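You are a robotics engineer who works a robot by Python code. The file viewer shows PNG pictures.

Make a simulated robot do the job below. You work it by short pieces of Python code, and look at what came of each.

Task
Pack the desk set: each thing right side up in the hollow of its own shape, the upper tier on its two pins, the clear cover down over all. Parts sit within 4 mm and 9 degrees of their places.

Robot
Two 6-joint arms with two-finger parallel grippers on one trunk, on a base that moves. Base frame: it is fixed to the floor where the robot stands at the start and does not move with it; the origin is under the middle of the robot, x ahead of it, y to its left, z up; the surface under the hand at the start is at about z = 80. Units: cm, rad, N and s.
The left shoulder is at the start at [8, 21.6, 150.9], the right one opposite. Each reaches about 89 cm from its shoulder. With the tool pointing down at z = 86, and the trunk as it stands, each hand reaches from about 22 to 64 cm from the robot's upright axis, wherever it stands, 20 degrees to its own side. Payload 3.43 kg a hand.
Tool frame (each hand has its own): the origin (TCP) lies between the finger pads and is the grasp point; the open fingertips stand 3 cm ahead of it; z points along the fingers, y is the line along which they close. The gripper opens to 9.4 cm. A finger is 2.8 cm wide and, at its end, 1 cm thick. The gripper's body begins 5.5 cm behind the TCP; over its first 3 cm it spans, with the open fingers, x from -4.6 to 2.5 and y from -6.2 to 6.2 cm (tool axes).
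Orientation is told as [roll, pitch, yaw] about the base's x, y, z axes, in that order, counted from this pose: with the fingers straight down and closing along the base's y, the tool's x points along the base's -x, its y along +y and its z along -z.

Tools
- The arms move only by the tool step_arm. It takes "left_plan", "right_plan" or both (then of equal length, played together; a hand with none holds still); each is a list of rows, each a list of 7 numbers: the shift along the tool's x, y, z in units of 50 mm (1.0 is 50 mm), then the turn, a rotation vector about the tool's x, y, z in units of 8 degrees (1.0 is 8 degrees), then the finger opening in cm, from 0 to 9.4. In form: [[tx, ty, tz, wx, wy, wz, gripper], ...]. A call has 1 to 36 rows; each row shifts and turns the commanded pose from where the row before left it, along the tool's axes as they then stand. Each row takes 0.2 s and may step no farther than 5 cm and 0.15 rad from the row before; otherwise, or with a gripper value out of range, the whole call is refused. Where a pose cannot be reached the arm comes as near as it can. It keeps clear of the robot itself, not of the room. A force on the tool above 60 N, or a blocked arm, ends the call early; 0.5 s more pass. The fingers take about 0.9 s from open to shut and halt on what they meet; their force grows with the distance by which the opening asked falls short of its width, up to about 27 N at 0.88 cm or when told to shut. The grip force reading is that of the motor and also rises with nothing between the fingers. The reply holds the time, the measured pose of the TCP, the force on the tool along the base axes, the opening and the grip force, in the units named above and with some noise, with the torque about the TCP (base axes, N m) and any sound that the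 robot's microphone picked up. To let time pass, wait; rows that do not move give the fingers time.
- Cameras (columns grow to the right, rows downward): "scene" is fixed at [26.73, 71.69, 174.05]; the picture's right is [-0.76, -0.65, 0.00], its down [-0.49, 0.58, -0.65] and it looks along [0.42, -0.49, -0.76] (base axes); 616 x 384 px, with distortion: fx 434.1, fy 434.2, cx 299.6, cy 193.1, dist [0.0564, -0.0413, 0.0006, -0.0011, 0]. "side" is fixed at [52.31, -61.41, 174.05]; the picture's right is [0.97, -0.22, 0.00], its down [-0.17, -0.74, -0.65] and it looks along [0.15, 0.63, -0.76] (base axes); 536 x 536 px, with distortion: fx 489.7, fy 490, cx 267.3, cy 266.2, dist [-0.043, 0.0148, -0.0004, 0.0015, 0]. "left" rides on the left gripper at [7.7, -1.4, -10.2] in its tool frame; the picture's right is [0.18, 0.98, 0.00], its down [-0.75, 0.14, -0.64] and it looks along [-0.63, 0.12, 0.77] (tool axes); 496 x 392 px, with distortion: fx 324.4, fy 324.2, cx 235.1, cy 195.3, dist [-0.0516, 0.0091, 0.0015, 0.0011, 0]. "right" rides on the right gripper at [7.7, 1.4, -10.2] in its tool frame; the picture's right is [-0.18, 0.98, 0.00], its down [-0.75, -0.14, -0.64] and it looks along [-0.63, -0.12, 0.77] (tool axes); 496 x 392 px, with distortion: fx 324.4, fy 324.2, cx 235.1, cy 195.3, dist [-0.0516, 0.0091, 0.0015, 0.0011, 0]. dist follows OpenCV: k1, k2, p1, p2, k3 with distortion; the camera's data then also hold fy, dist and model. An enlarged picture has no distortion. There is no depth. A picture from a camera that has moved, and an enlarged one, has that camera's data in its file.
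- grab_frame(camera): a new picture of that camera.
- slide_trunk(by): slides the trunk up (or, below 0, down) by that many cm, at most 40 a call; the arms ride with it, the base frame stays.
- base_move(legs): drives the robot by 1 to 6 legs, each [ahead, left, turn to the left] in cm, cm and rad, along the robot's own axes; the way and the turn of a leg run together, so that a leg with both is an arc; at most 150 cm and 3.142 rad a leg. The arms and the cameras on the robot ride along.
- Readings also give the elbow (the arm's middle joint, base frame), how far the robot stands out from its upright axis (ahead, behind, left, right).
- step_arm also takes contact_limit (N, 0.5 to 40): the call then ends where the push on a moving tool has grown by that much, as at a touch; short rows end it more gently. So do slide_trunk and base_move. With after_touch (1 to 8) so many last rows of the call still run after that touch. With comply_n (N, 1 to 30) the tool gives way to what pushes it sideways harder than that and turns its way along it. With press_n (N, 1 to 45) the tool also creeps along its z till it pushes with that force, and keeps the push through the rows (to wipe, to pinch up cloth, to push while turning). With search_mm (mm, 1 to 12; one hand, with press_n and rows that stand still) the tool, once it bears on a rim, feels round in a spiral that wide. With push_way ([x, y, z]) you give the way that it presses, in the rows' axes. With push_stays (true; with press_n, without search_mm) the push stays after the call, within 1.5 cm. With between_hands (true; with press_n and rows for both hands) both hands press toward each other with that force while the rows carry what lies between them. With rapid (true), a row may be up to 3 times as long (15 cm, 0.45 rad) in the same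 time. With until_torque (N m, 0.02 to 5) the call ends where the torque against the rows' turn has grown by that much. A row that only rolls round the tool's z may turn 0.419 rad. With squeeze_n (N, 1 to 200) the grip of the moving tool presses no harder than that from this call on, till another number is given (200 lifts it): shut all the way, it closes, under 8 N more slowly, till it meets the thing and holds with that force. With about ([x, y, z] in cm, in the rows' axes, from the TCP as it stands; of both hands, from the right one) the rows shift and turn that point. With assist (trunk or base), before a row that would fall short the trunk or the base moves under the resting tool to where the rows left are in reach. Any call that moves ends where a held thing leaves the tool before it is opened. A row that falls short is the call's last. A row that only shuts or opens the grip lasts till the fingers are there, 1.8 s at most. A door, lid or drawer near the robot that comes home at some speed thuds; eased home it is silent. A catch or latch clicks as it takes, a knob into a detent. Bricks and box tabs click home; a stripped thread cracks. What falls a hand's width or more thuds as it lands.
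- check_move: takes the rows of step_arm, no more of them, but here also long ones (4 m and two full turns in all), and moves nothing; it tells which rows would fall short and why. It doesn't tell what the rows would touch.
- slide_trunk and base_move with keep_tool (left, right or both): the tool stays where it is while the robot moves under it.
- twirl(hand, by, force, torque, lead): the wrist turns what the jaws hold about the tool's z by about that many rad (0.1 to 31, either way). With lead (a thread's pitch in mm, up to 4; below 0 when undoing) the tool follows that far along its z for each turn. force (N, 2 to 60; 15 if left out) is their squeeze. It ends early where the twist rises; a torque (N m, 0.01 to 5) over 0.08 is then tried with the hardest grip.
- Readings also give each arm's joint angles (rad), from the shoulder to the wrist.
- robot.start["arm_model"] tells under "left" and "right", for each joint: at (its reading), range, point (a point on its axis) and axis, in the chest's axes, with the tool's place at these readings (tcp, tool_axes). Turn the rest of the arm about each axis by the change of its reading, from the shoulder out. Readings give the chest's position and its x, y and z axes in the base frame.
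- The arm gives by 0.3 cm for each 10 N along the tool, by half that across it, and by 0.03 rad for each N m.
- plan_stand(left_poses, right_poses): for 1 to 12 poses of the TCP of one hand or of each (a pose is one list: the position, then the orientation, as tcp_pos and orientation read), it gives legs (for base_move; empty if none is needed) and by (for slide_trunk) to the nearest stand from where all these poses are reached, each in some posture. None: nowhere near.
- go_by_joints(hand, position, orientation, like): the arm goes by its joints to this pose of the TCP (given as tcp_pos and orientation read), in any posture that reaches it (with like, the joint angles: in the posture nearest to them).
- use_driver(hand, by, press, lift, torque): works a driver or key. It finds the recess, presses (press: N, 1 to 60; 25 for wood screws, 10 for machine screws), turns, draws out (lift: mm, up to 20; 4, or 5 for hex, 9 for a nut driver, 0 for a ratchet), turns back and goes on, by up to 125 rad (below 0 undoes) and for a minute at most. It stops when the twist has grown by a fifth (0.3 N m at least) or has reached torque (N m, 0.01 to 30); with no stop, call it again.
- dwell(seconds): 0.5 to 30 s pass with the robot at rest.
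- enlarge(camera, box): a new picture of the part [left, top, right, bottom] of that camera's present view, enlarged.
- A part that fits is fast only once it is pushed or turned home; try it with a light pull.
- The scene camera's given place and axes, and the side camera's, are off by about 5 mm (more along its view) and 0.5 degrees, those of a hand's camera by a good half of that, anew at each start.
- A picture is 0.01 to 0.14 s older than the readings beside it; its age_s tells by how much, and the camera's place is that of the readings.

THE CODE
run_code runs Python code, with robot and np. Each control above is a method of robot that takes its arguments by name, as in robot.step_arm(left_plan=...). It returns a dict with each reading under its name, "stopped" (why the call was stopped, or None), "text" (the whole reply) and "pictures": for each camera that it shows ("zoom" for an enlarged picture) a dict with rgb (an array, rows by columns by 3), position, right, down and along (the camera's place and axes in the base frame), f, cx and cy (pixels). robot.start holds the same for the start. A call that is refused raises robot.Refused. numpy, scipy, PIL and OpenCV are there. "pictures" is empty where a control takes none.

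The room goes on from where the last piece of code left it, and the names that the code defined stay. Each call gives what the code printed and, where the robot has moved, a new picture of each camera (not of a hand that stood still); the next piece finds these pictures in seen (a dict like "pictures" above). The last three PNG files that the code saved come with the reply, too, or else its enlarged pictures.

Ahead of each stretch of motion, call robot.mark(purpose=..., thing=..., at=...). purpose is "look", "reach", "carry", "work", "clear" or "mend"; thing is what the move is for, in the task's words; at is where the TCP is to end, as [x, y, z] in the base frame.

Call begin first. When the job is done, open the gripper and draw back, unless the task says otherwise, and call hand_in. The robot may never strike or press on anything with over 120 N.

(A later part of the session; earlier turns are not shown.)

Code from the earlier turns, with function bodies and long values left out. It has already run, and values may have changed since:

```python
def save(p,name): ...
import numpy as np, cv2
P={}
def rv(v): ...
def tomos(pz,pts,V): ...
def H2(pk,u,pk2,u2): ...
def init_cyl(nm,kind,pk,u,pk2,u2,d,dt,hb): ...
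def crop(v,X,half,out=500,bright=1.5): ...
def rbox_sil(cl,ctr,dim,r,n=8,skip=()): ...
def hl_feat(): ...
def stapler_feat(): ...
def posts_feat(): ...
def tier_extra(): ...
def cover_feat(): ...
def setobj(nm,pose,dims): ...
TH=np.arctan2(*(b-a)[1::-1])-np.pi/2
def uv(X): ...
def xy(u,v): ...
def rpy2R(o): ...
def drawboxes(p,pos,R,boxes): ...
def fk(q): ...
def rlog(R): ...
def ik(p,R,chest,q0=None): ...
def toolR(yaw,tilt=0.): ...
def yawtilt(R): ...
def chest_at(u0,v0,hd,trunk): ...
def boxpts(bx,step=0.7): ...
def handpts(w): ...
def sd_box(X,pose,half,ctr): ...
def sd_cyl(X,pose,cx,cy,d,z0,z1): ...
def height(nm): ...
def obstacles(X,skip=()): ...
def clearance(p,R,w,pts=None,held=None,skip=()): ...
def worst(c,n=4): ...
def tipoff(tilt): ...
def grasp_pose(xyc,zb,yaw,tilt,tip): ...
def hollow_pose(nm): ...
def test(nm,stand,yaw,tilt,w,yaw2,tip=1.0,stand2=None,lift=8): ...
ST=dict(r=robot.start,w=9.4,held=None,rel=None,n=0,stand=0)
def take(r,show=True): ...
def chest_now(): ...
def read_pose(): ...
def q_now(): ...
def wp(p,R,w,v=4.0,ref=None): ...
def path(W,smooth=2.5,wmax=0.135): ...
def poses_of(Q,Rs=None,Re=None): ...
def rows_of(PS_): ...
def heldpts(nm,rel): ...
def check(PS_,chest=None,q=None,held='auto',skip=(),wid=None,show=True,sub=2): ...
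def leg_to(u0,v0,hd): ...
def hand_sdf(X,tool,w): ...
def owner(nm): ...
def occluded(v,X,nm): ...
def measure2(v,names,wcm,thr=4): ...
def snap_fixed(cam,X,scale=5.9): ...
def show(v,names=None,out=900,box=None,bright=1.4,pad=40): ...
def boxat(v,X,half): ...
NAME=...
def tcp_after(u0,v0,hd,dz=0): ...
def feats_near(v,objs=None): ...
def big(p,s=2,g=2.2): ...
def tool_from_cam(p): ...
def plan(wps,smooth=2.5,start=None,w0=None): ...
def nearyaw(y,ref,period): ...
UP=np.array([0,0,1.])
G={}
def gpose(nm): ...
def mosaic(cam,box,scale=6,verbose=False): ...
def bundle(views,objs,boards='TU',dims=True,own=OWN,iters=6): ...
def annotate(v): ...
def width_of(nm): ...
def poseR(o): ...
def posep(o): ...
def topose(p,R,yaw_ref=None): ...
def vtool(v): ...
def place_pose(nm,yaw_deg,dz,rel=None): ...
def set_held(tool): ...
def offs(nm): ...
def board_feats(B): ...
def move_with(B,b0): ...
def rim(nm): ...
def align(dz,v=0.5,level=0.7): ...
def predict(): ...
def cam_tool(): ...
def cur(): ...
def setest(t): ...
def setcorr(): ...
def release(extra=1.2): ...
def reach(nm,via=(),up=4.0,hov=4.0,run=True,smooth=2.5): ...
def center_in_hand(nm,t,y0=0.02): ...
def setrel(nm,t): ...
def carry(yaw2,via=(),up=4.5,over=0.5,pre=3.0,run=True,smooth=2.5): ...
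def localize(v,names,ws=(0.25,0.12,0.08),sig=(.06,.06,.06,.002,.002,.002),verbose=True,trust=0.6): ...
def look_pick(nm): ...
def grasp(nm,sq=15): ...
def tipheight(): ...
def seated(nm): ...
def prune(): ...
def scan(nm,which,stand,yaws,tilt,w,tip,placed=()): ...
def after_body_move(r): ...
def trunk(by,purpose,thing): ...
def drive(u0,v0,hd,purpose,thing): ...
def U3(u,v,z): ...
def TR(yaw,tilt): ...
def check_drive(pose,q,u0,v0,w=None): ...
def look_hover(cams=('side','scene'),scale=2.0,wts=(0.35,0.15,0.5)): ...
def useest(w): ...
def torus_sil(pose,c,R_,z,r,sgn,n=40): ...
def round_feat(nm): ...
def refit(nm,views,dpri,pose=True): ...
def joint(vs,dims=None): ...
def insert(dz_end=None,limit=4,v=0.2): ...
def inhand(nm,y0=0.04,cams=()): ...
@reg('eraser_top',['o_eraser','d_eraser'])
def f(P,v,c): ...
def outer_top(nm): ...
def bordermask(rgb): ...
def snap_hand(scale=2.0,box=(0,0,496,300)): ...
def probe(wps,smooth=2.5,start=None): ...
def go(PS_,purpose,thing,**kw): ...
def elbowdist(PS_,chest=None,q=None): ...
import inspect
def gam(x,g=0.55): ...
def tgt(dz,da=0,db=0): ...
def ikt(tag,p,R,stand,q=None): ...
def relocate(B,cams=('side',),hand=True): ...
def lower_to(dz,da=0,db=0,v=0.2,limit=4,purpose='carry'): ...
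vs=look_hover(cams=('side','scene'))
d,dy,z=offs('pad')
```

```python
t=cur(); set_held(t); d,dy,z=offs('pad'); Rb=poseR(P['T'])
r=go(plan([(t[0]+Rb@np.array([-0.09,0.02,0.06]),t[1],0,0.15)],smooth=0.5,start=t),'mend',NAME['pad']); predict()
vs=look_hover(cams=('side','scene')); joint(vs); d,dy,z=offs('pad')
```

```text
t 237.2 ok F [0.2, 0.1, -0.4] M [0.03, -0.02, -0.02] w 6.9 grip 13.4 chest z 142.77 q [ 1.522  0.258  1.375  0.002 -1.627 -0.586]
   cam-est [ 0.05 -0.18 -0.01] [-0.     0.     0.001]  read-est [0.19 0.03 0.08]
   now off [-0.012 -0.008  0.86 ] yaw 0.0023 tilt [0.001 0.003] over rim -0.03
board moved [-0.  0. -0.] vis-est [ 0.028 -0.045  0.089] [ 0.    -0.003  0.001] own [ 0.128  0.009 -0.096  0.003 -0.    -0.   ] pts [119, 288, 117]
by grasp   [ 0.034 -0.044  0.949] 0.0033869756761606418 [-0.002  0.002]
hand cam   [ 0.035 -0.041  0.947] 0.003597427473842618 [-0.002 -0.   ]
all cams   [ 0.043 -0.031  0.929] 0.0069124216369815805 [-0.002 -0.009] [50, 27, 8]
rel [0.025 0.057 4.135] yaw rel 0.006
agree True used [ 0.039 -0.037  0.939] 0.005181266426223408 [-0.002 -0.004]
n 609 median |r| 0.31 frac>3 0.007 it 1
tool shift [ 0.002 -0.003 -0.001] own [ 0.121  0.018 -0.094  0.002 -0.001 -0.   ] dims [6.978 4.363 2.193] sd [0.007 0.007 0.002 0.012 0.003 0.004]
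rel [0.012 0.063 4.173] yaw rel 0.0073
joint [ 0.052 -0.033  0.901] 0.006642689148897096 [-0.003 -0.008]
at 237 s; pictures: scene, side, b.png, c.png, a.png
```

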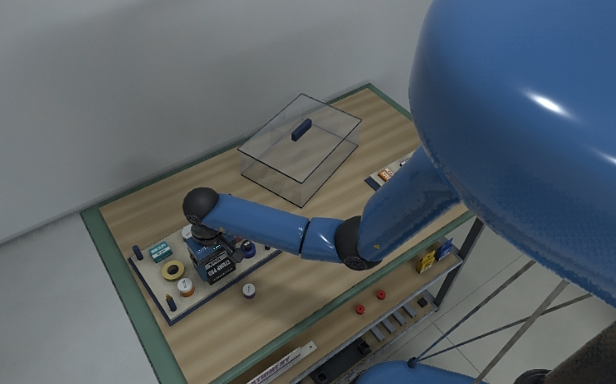

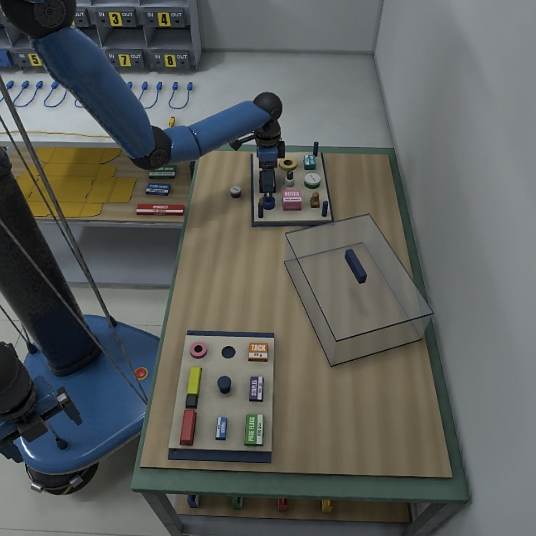

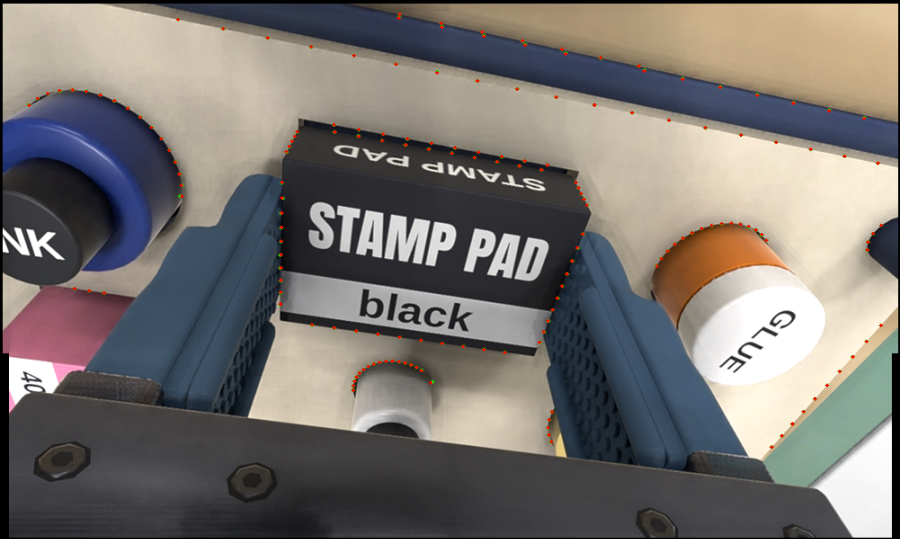

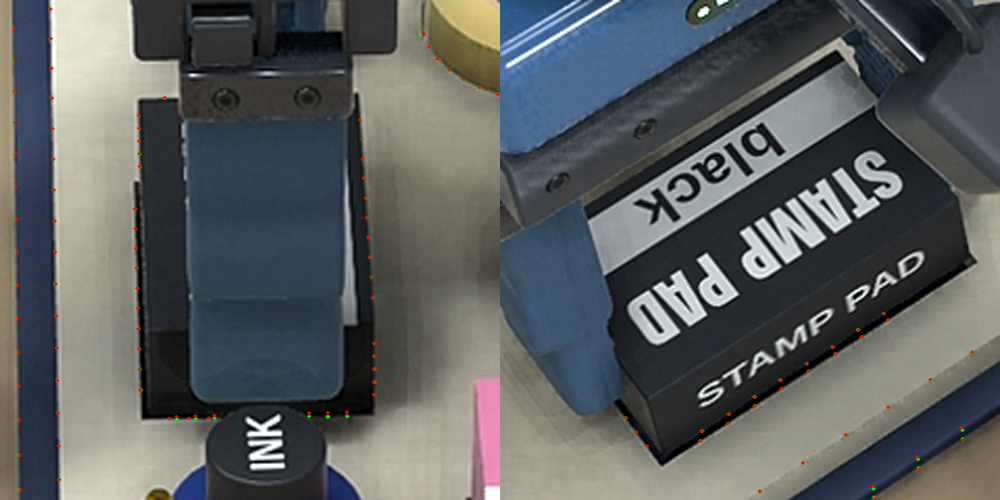

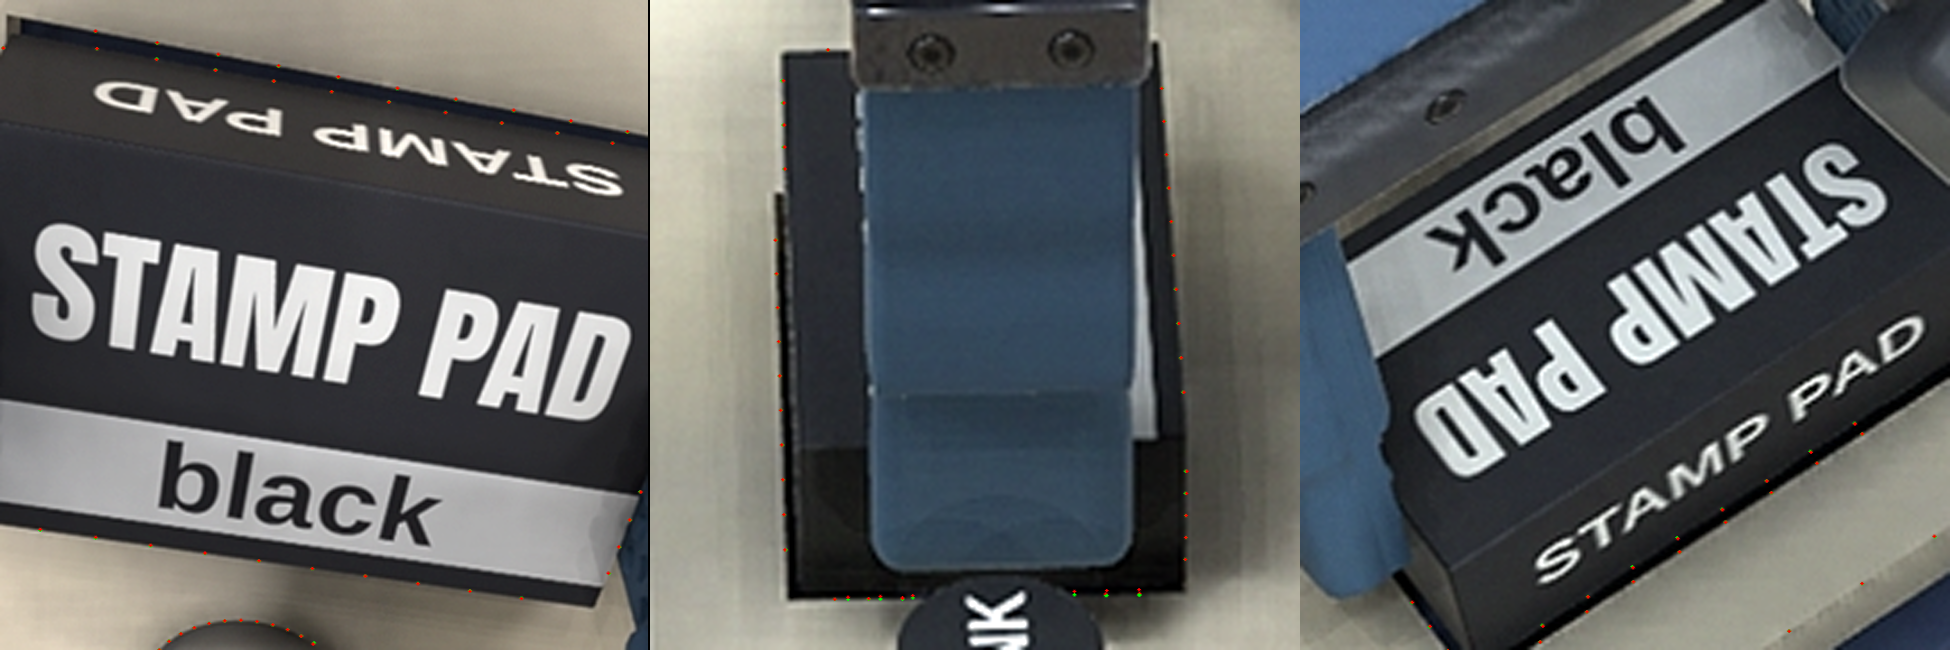

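```python
useest((1,0,0)); t=cur(); set_held(t); d,dy,z=offs('pad'); print(d)
s=Rb@np.array([-0.08,0.025,0]); R2=rv([0,0,-0.002])@t[1]
PP=[(*t,0),(t[0]+s,R2,0),(t[0]+s-UP*0.06,R2,0)]+plan([(t[0]+s-UP*(0.94-0.03),R2,0,0.2)],smooth=0.5,start=(t[0]+s-UP*0.06,R2))[1:]
print(np.array(rows_of(PP))[:,:3]*5)
r=go(PP,'carry',NAME['pad'],contact_limit=4); predict(); print(seated('pad'))
```

```text
rel [0.03  0.052 4.124] yaw rel 0.0041
agree True used [ 0.034 -0.044  0.949] 0.0033869756761606418 [-0.002  0.002]
[ 0.034 -0.044  0.949]
[[ 0.08   0.025 -0.001]
 [ 0.001 -0.     0.06 ]
 [ 0.001 -0.     0.14 ]
 [ 0.002 -0.     0.19 ]
 [ 0.002 -0.     0.19 ]
 [ 0.002 -0.     0.19 ]
 [ 0.001 -0.     0.14 ]]
t 239.0 ok F [0.9, 0.3, -0.3] M [0.02, 0.04, -0.05] w 6.9 grip 13.4 chest z 142.78 q [ 1.524  0.26   1.344  0.002 -1.597 -0.586]
   cam-est [ 0.05 -0.04 -0.09] [0.    0.004 0.002]  read-est [ 0.19  0.25 -0.01]
   now off [-0.046 -0.019  0.039] yaw 0.0014 tilt [-0.002  0.002] over rim -0.85
by grasp [-0.072 -0.004  0.021] 0.0035 [-0.001  0.002]
hand cam [-0.057  0.002 -0.017] 0.0064 [-0.002 -0.002]
True
at 239 s; pictures: scene, left, side, a.png
```

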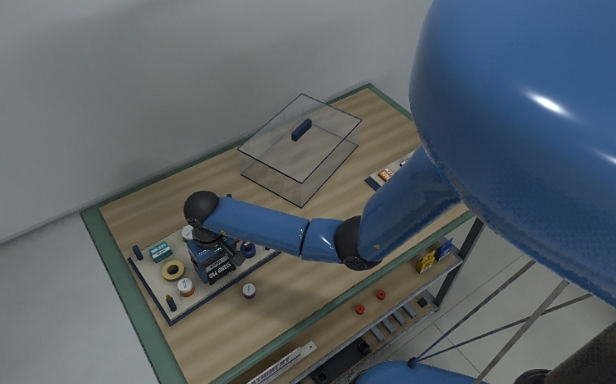

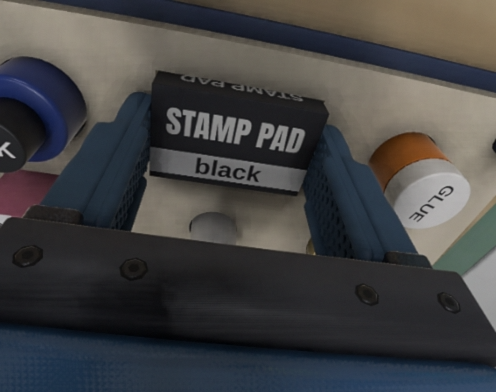

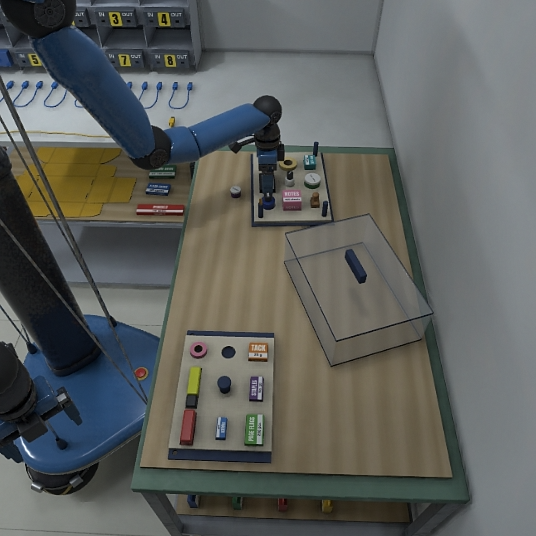

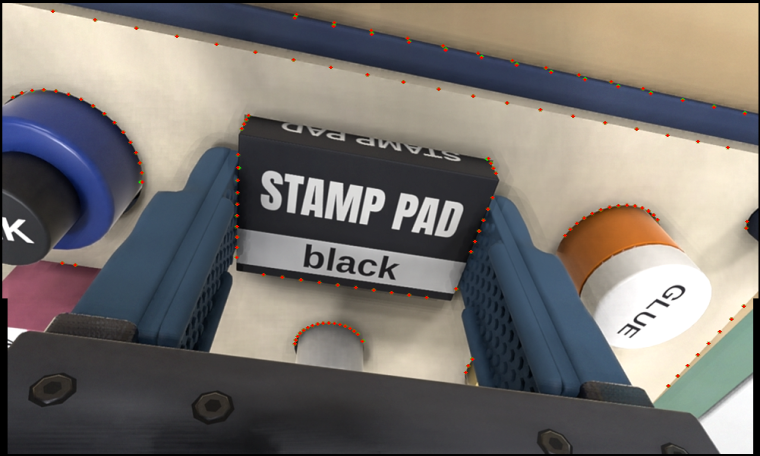

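```python
release(1.0)
G['rings']=dict(yaw=2,tilt=0,tip=1.0,w=4.6)
p0,Rs=cur(); p,R=gpose('rings')
PP=plan([(p0+UP*3.2,Rs,ST['w'],2.2),(p+UP*4.3,R,4.6,3.5),(p+UP*3.2,R,4.6,2.0)],2.0); q,best,mm,e=check(PP); print(elbowdist(PP))
assert e<0.05 and all(v[0]>0.6 or v[1]<=2 for v in best.values())
go(PP,'reach',NAME['rings']); v=look_pick('rings')
```

```text
t 239.7 ok F [0.3, -0.7, 0.0] M [-0.02, -0.01, -0.02] w 7.92 grip 0.0 chest z 142.77 q [ 1.524  0.26   1.342  0.002 -1.595 -0.586]
   cam-est [ 0.09 -0.07 -0.12] [ 0.     0.003 -0.001]  read-est [ 0.22  0.21 -0.02]
rows 7, ik err 0.00, joint margin 0.24 (j4,row 5), max dq/row 0.12 | fing:pad 0.39@2, fing:T 0.44@1, fing:ink 1.10@1, fing:glue 1.50@1, fing:table 1.84@1, fing:rings 2.21@7, fing:notes 2.69@1
[35.3 35.1 33.7 30.9 28.2 26.9 26.8]
t 241.6 ok F [0.0, 0.5, -0.1] M [0.0, -0.02, 0.0] w 4.83 grip 0.1 chest z 142.77 q [ 1.6    0.014  1.735  0.002 -1.749 -0.696]
   cam-est [ 0.08 -0.06 -0.01] [-0.004 -0.001 -0.005]  read-est [0.25 0.23 0.14]
n 185 median |r| 0.74 frac>3 0.114 it 3
vis-est [ 0.014  0.032 -0.02 ] [-0.003 -0.003 -0.005] own [ 0.073 -0.075 -0.04   0.001 -0.001 -0.001]
thing vs map [ 0.001 -0.002  0.   ] pts 66
at 242 s; pictures: scene, left, side, b.png
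```

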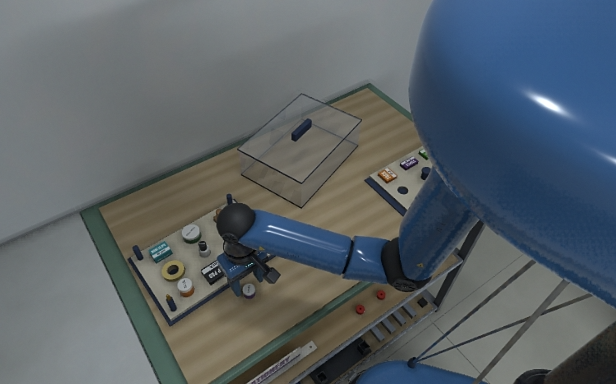

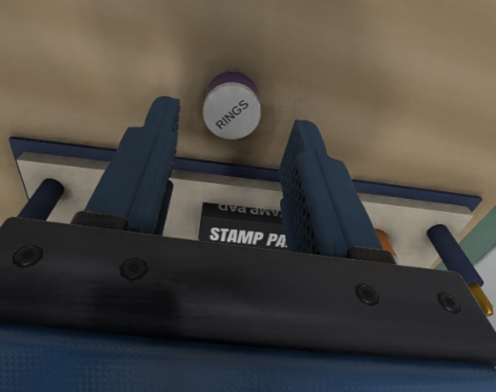

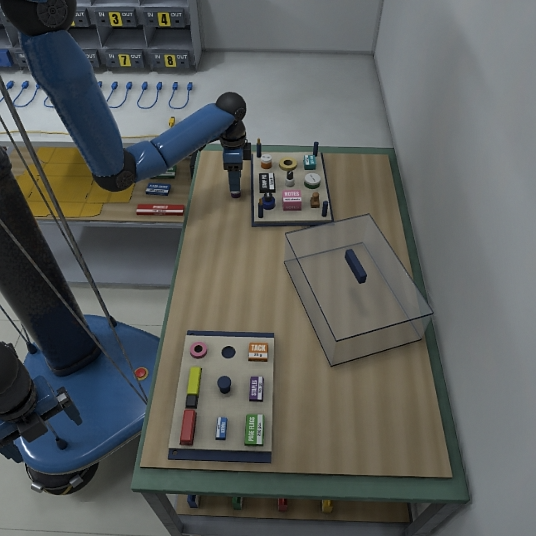

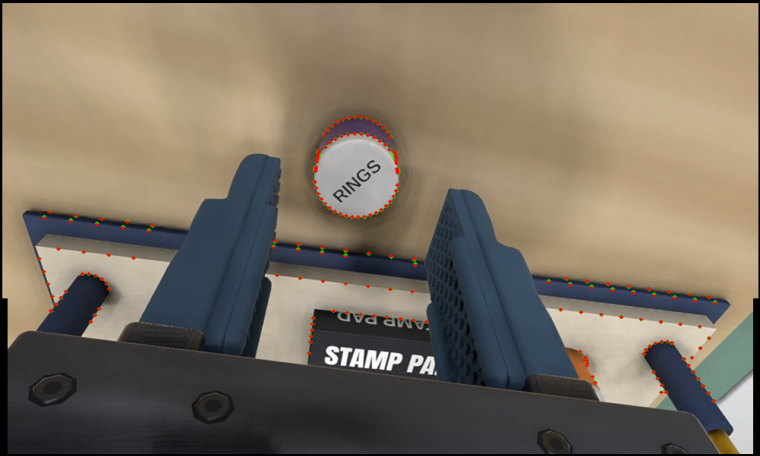

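```python
grasp('rings'); vg=inhand('rings',cams=('side','scene'))
for via in ([],[(U3(55,46,90),TR(1,0)),(U3(56,25,90),TR(0,0))]):
    PP=carry(0,via=via,up=3.5,over=0.5,pre=2.5,run=False); print(elbowdist(PP)); print(robot.check_move(left_plan=rows_of(PP))['text'][:300])
```

```text
rows 4, ik err 0.00, joint margin 0.26 (j4,row 1), max dq/row 0.04 | fing:rings 0.88@3, fing:table 1.00@4, fing:T 2.85@4, fing:pad 5.15@4, fing:ink 6.00@4, body:post 6.32@4, body:ink 7.11@4
t 243.9 ok F [-0.6, 0.3, 1.0] M [-0.06, -0.03, 0.0] w 2.81 grip 12.9 chest z 142.77 q [ 1.595  0.014  1.637 -0.007 -1.653 -0.682]
   cam-est [-0.02 -0.07 -0.1 ] [0.004 0.006 0.004]  read-est [ 0.09 -0.01 -0.05]
   expected width 2.85
n 170 median |r| 0.66 frac>3 0.112 it 5
vis-est [-0.062 -0.014 -0.007] [0.003 0.002 0.005]
moved [0.041 0.033 0.   ] dims [2.849 2.178 2.858 1.63 ] was [2.847 2.179 2.841 1.633] sd [0.005 0.006]
rel [-0.102  0.059  3.993] yaw rel 0.2169
rows 19, ik err 0.00, joint margin 0.22 (j4,row 13), max dq/row 0.14 | held:table 0.18@1, held:U 0.50@19, fing:table 1.16@1, fing:U 1.48@19, held:T 2.87@1, fing:T 2.98@1, held:tack 3.06@18
[26.7 26.6 25.9 24.2 22.3 20.8 19.7 19.3 19.6 20.3 21.4 22.7 24.  25.4 26.7 27.5 27.7 27.7 27.7]
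every row is in reach
rows 19, ik err 0.00, joint margin 0.19 (j4,row 11), max dq/row 0.14 | held:table 0.18@1, held:U 0.50@19, fing:table 1.16@1, fing:U 1.48@19, held:T 2.87@1, fing:T 2.98@1, held:tack 3.06@18
[26.7 26.6 26.  24.4 22.8 21.4 20.4 20.  20.2 20.9 21.9 23.1 24.3 25.6 26.8 27.6 27.7 27.7 27.7]
every row is in reach
at 244 s; pictures: scene, left, side, a.png
```

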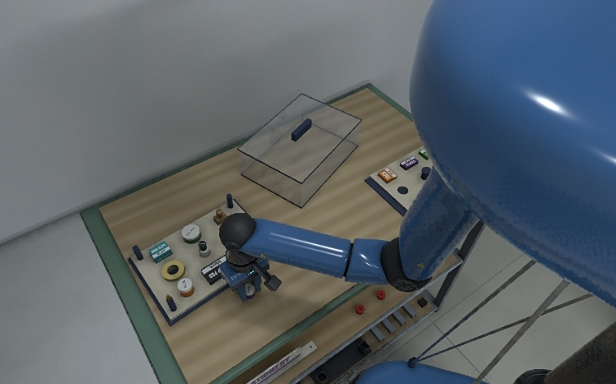

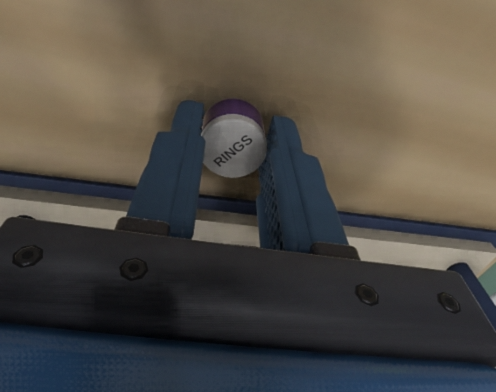

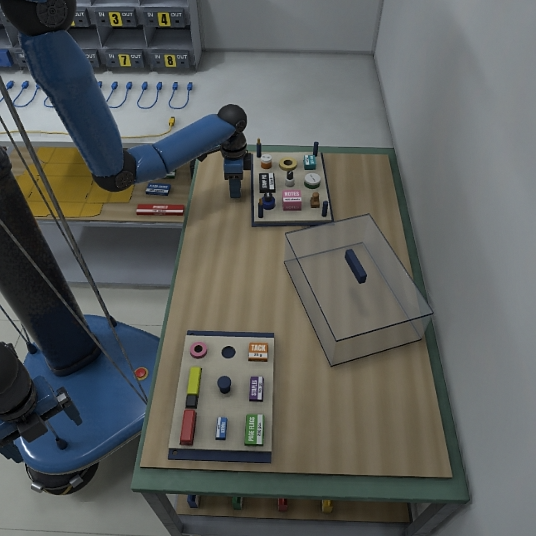

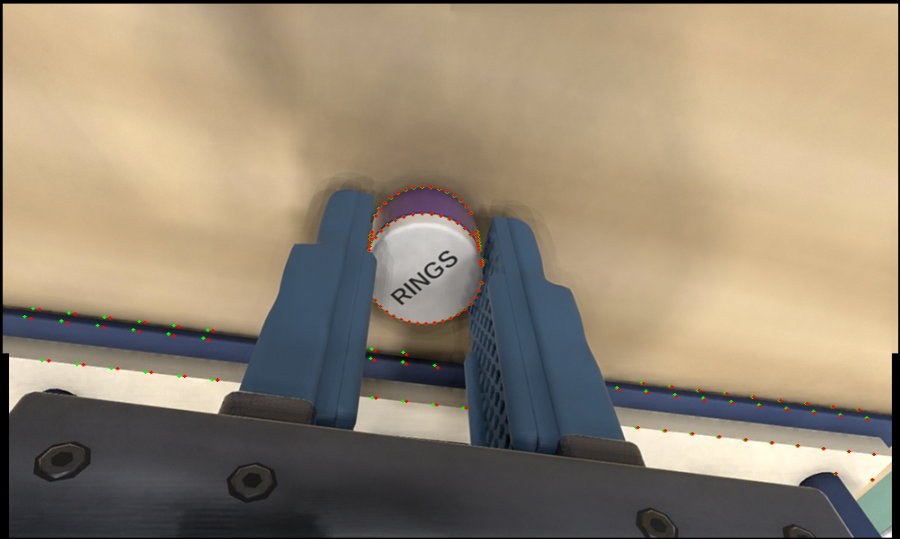

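```python
PP=carry(0,via=[(U3(55,46,89.5),TR(1,0)),(U3(56,25,89.5),TR(0,0))],up=3.5,over=0.45,pre=2.5)
vs=look_hover(cams=('side',)); joint(vs)
```

```text
rows 19, ik err 0.00, joint margin 0.21 (j4,row 11), max dq/row 0.14 | held:table 0.18@1, held:U 0.45@19, fing:table 1.16@1, fing:U 1.43@19, held:T 2.87@1, fing:T 2.98@1, held:tack 3.06@18
t 248.0 ok F [0.6, 0.3, 0.6] M [0.02, 0.03, 0.03] w 2.81 grip 13.5 chest z 142.77 q [ 0.117  0.122  1.553 -0.002 -1.682  0.756]
   cam-est [-0.04 -0.01 -0.19] [ 0.002  0.002 -0.002]  read-est [-0.03  0.05 -0.17]
board moved [ 0.003 -0.006 -0.   ] vis-est [-0.141  0.023 -0.174] [ 0.003  0.001 -0.001] own [ 0.009 -0.083 -0.08   0.002 -0.001 -0.   ] pts [81, 131]
by grasp   [-0.152  0.001  1.067] 0 [ 0.001 -0.002]
hand cam   [-0.173 -0.009  1.101] 0 [ 0.008 -0.001]
all cams   [-0.167 -0.009  1.092] 0 [ 0.007 -0.001] [58, 3]
rel [-0.092  0.052  3.976] yaw rel 0.2169
agree True used [-0.163 -0.006  1.085] 0 [ 0.005 -0.001]
n 273 median |r| 0.23 frac>3 0.007 it 5
tool shift [ 0.006 -0.    -0.003] own [ 0.013 -0.074 -0.074  0.001 -0.001 -0.   ] dims [2.879 2.176 2.871 1.632] sd [0.009 0.006 0.019 0.003 0.004]
rel [-0.119  0.059  4.008] yaw rel 0.2172
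joint [-0.132  0.001  1.049] 0 [ 0.004 -0.002]
at 248 s; pictures: scene, left, side, b.png, c.png, a.png
```

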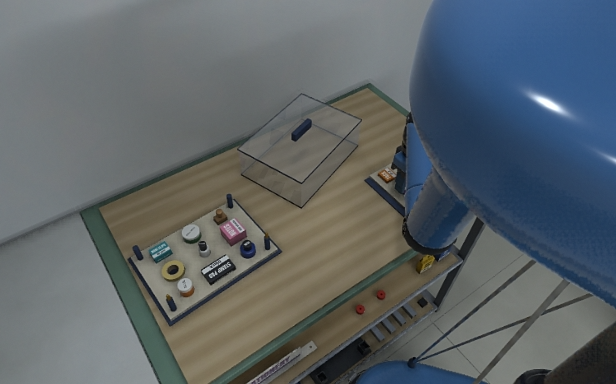

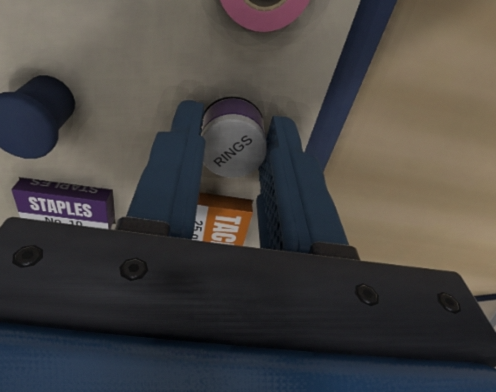

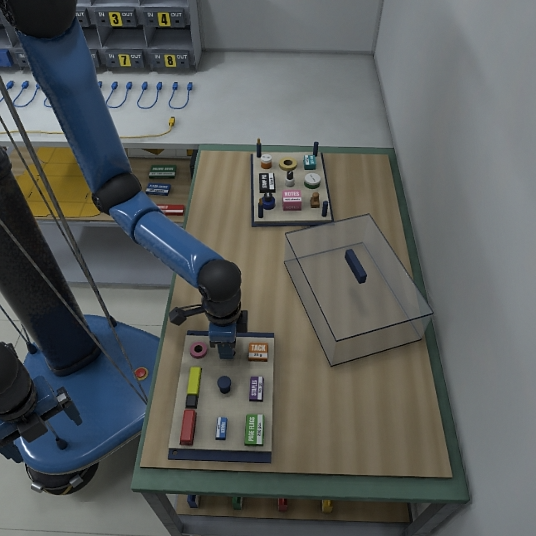

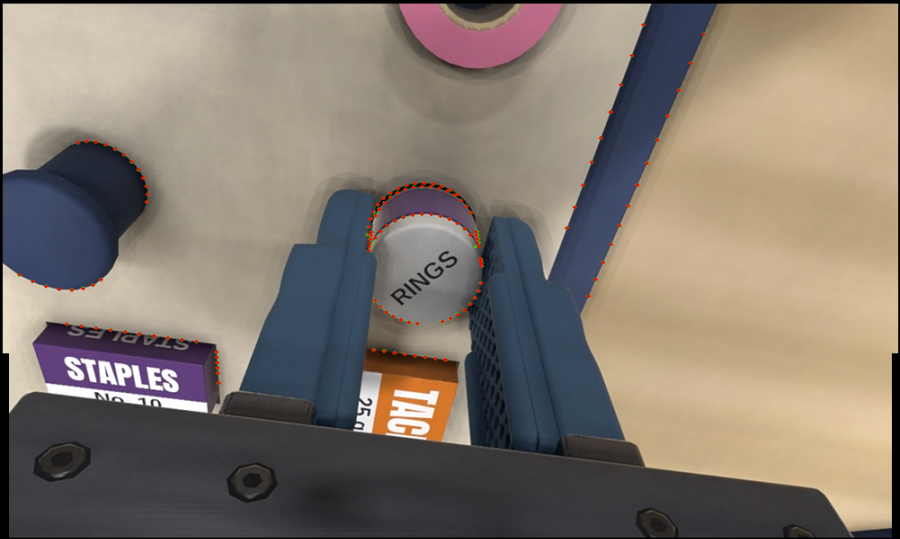

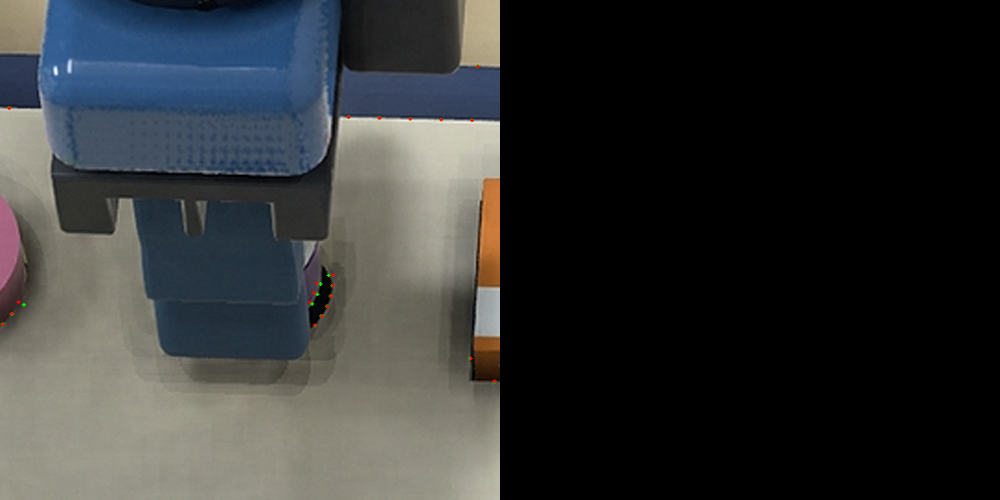

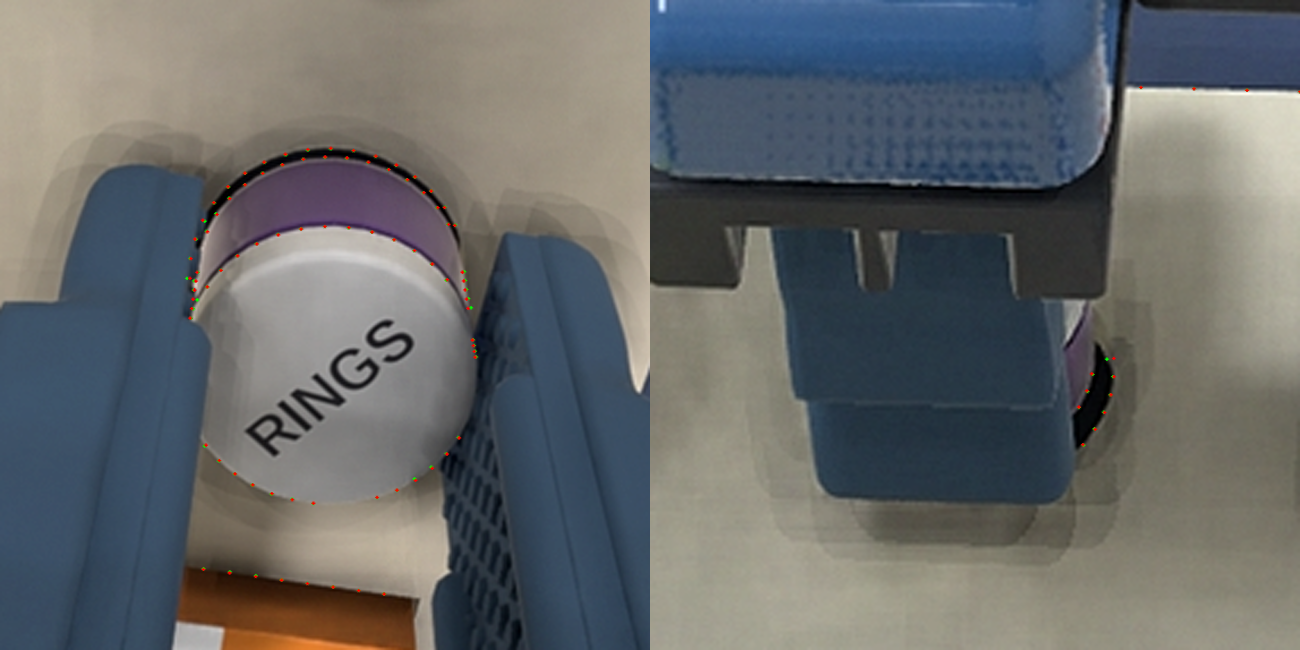

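```python
lower_to(rim('rings')+0.13,da=0.015)
vs=look_hover(cams=('side',)); joint(vs); d,dy,z=offs('rings')
```

```text
t 248.8 ok F [0.2, -0.5, -0.1] M [0.0, 0.0, -0.01] w 2.81 grip 13.2 chest z 142.77 q [ 0.119  0.126  1.548 -0.002 -1.681  0.752]
   cam-est [-0.06 -0.03  0.14] [ 0.001  0.002 -0.001]  read-est [ 0.14  0.07 -0.01]
   now off [0.015 0.    0.921] yaw 0.0000 tilt [ 0.002 -0.001] over rim 0.13
board moved [-0. -0. -0.] vis-est [ 0.023 -0.018  0.074] [0.002 0.001 0.   ] own [ 0.004  0.01   0.103  0.001 -0.001  0.001] pts [87, 128]
by grasp   [ 0.037 -0.006  0.995] 0 [ 0.003 -0.002]
hand cam   [ 0.031 -0.003  1.003] 0 [ 0.004 -0.004]
all cams   [ 0.027 -0.003  1.01 ] 0 [ 0.004 -0.005] [58, 3]
rel [-0.113  0.061  3.999] yaw rel 0.2172
agree True used [ 0.031 -0.004  1.004] 0 [ 0.004 -0.004]
n 275 median |r| 0.21 frac>3 0.007 it 3
tool shift [ 0.002  0.001 -0.001] own [ 0.011  0.015  0.106  0.001 -0.001  0.001] dims [2.884 2.164 2.87  1.632] sd [0.009 0.006 0.019 0.003 0.004]
rel [-0.106  0.061  3.976] yaw rel 0.2174
joint [ 0.025 -0.004  1.026] 0 [ 0.003 -0.005]
at 249 s; pictures: scene, side, b.png, c.png, a.png
```

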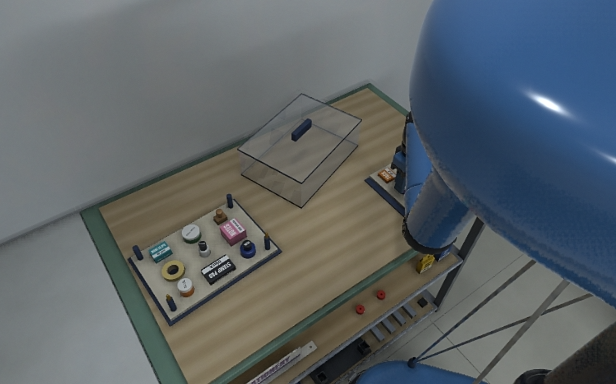

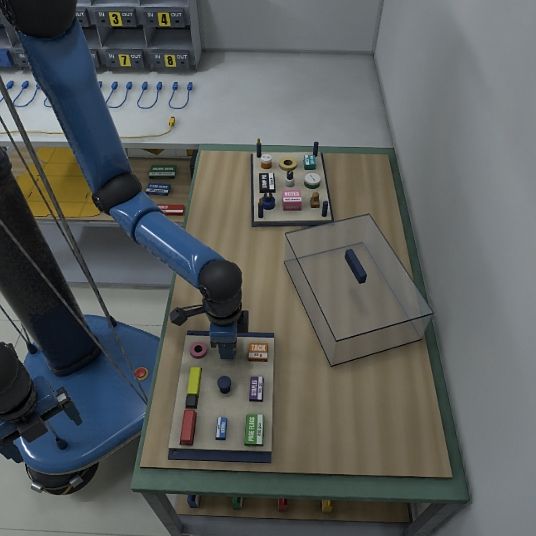

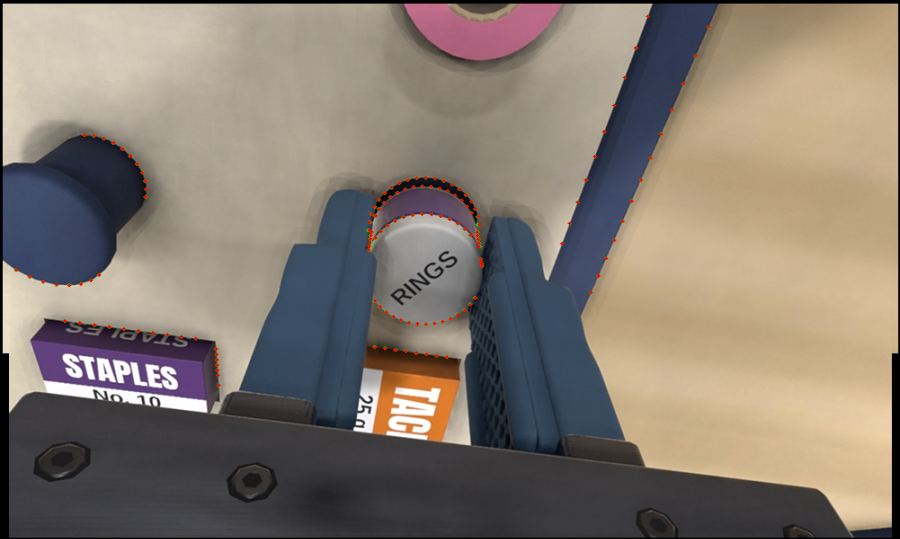

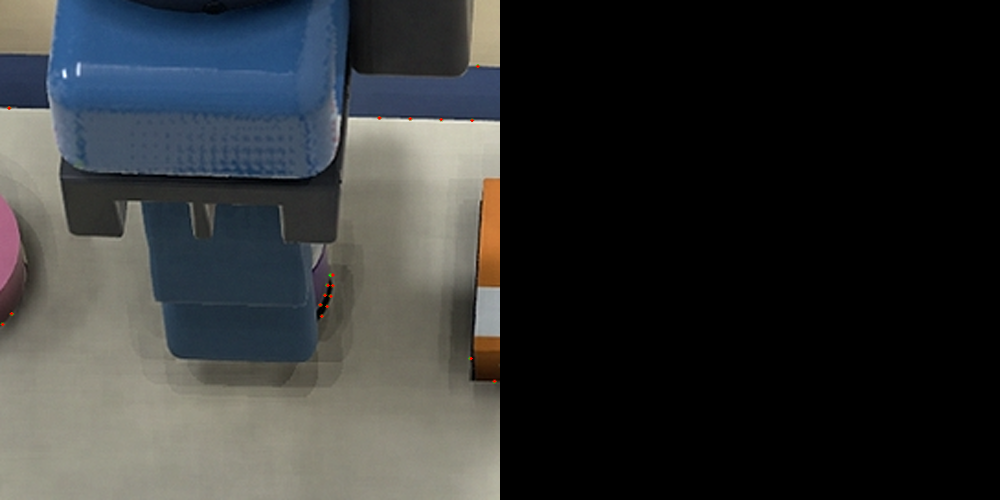

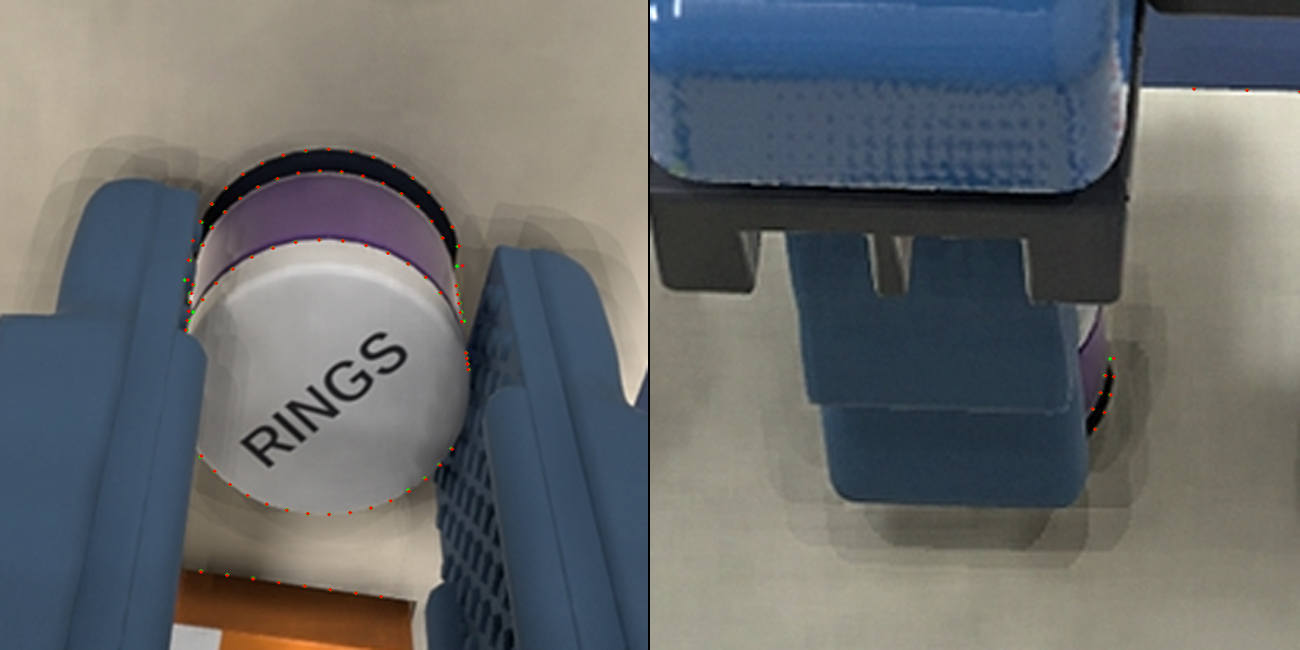

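```python
t=cur(); set_held(t); d,dy,z=offs('rings'); Rb=poseR(P['U']); s=Rb@np.array([-0.035,0.0,0])
PP=[(*t,0),(t[0]+s-UP*0.05,t[1],0)]+plan([(t[0]+s-UP*(1.0-0.04),t[1],0,0.2)],smooth=0.5,start=(t[0]+s-UP*0.05,t[1]))[1:]
r=go(PP,'carry',NAME['rings'],contact_limit=4); predict(); print(seated('rings'))
```

```text
t 250.7 ok F [-0.2, 0.1, -0.3] M [0.0, 0.04, 0.01] w 2.81 grip 14.0 chest z 142.77 q [ 0.119  0.124  1.518 -0.002 -1.649  0.752]
   cam-est [ 0.04  0.09 -0.19] [ 0.     0.001 -0.001]  read-est [ 0.15  0.14 -0.12]
   now off [-0.01  -0.004  0.066] yaw 0.0000 tilt [ 0.003 -0.005] over rim -0.73
by grasp [-0.052  0.047  0.068] 0 [ 0.003 -0.005]
hand cam [-0.092  0.068  0.092] 0 [ 0.016 -0.019]
True
at 251 s; pictures: scene, left, side, a.png
```

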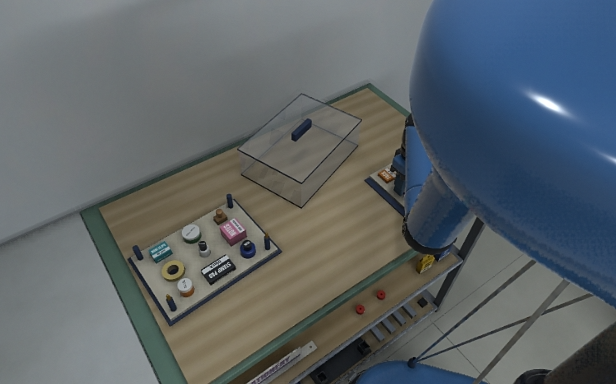

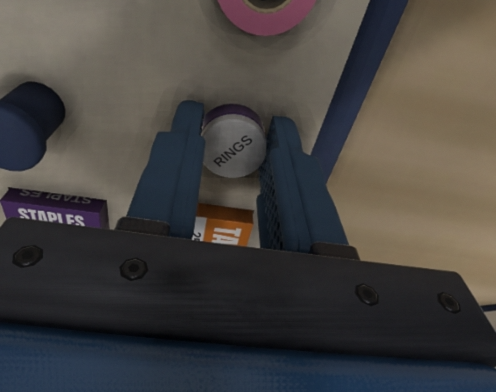

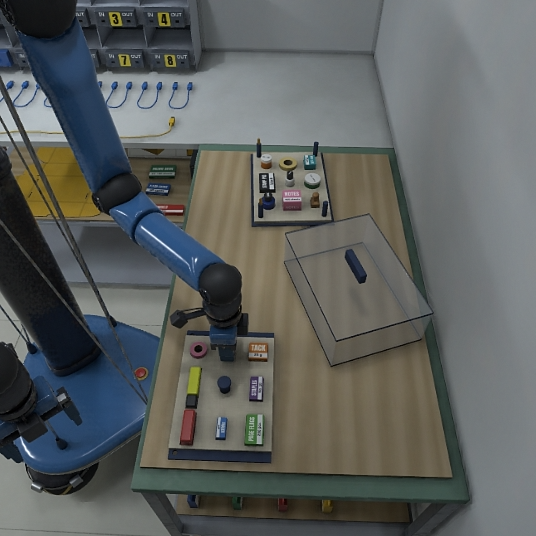

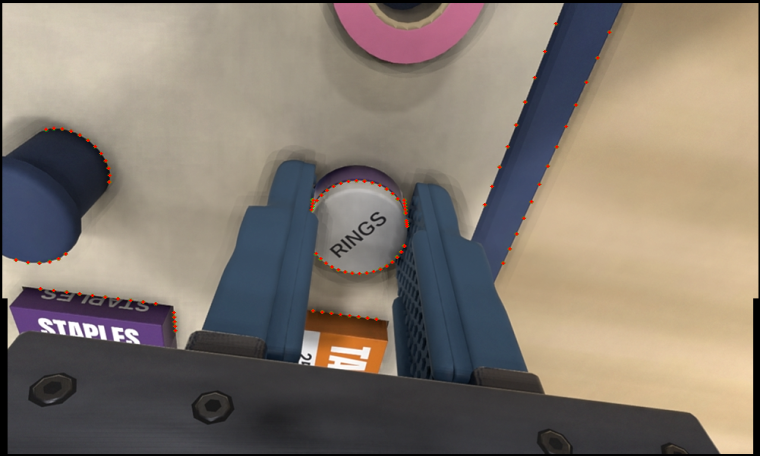

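```python
X=posep(P['T'])+UP*1.5
u1=snap_fixed('side',X); u2=snap_fixed('scene',X)
print(u1['rgb'].shape,u2['rgb'].shape)
a=robot.enlarge(camera='side',box=[243,135,339,231])['pictures']['zoom']['rgb']
b=robot.enlarge(camera='scene',box=[120,190,290,330])['pictures']['zoom']['rgb']
def rs(x,k): return cv2.resize(x,None,fx=k,fy=k,interpolation=cv2.INTER_CUBIC)
save(rs(gam(u1['rgb'],0.8),900/u1['rgb'].shape[0]),'a.png'); save(rs(gam(u2['rgb'],0.8),900/u2['rgb'].shape[0]),'b.png')
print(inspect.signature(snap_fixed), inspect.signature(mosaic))
```

```text
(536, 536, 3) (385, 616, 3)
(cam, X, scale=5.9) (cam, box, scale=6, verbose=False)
at 251 s; pictures: a.png, b.png
```

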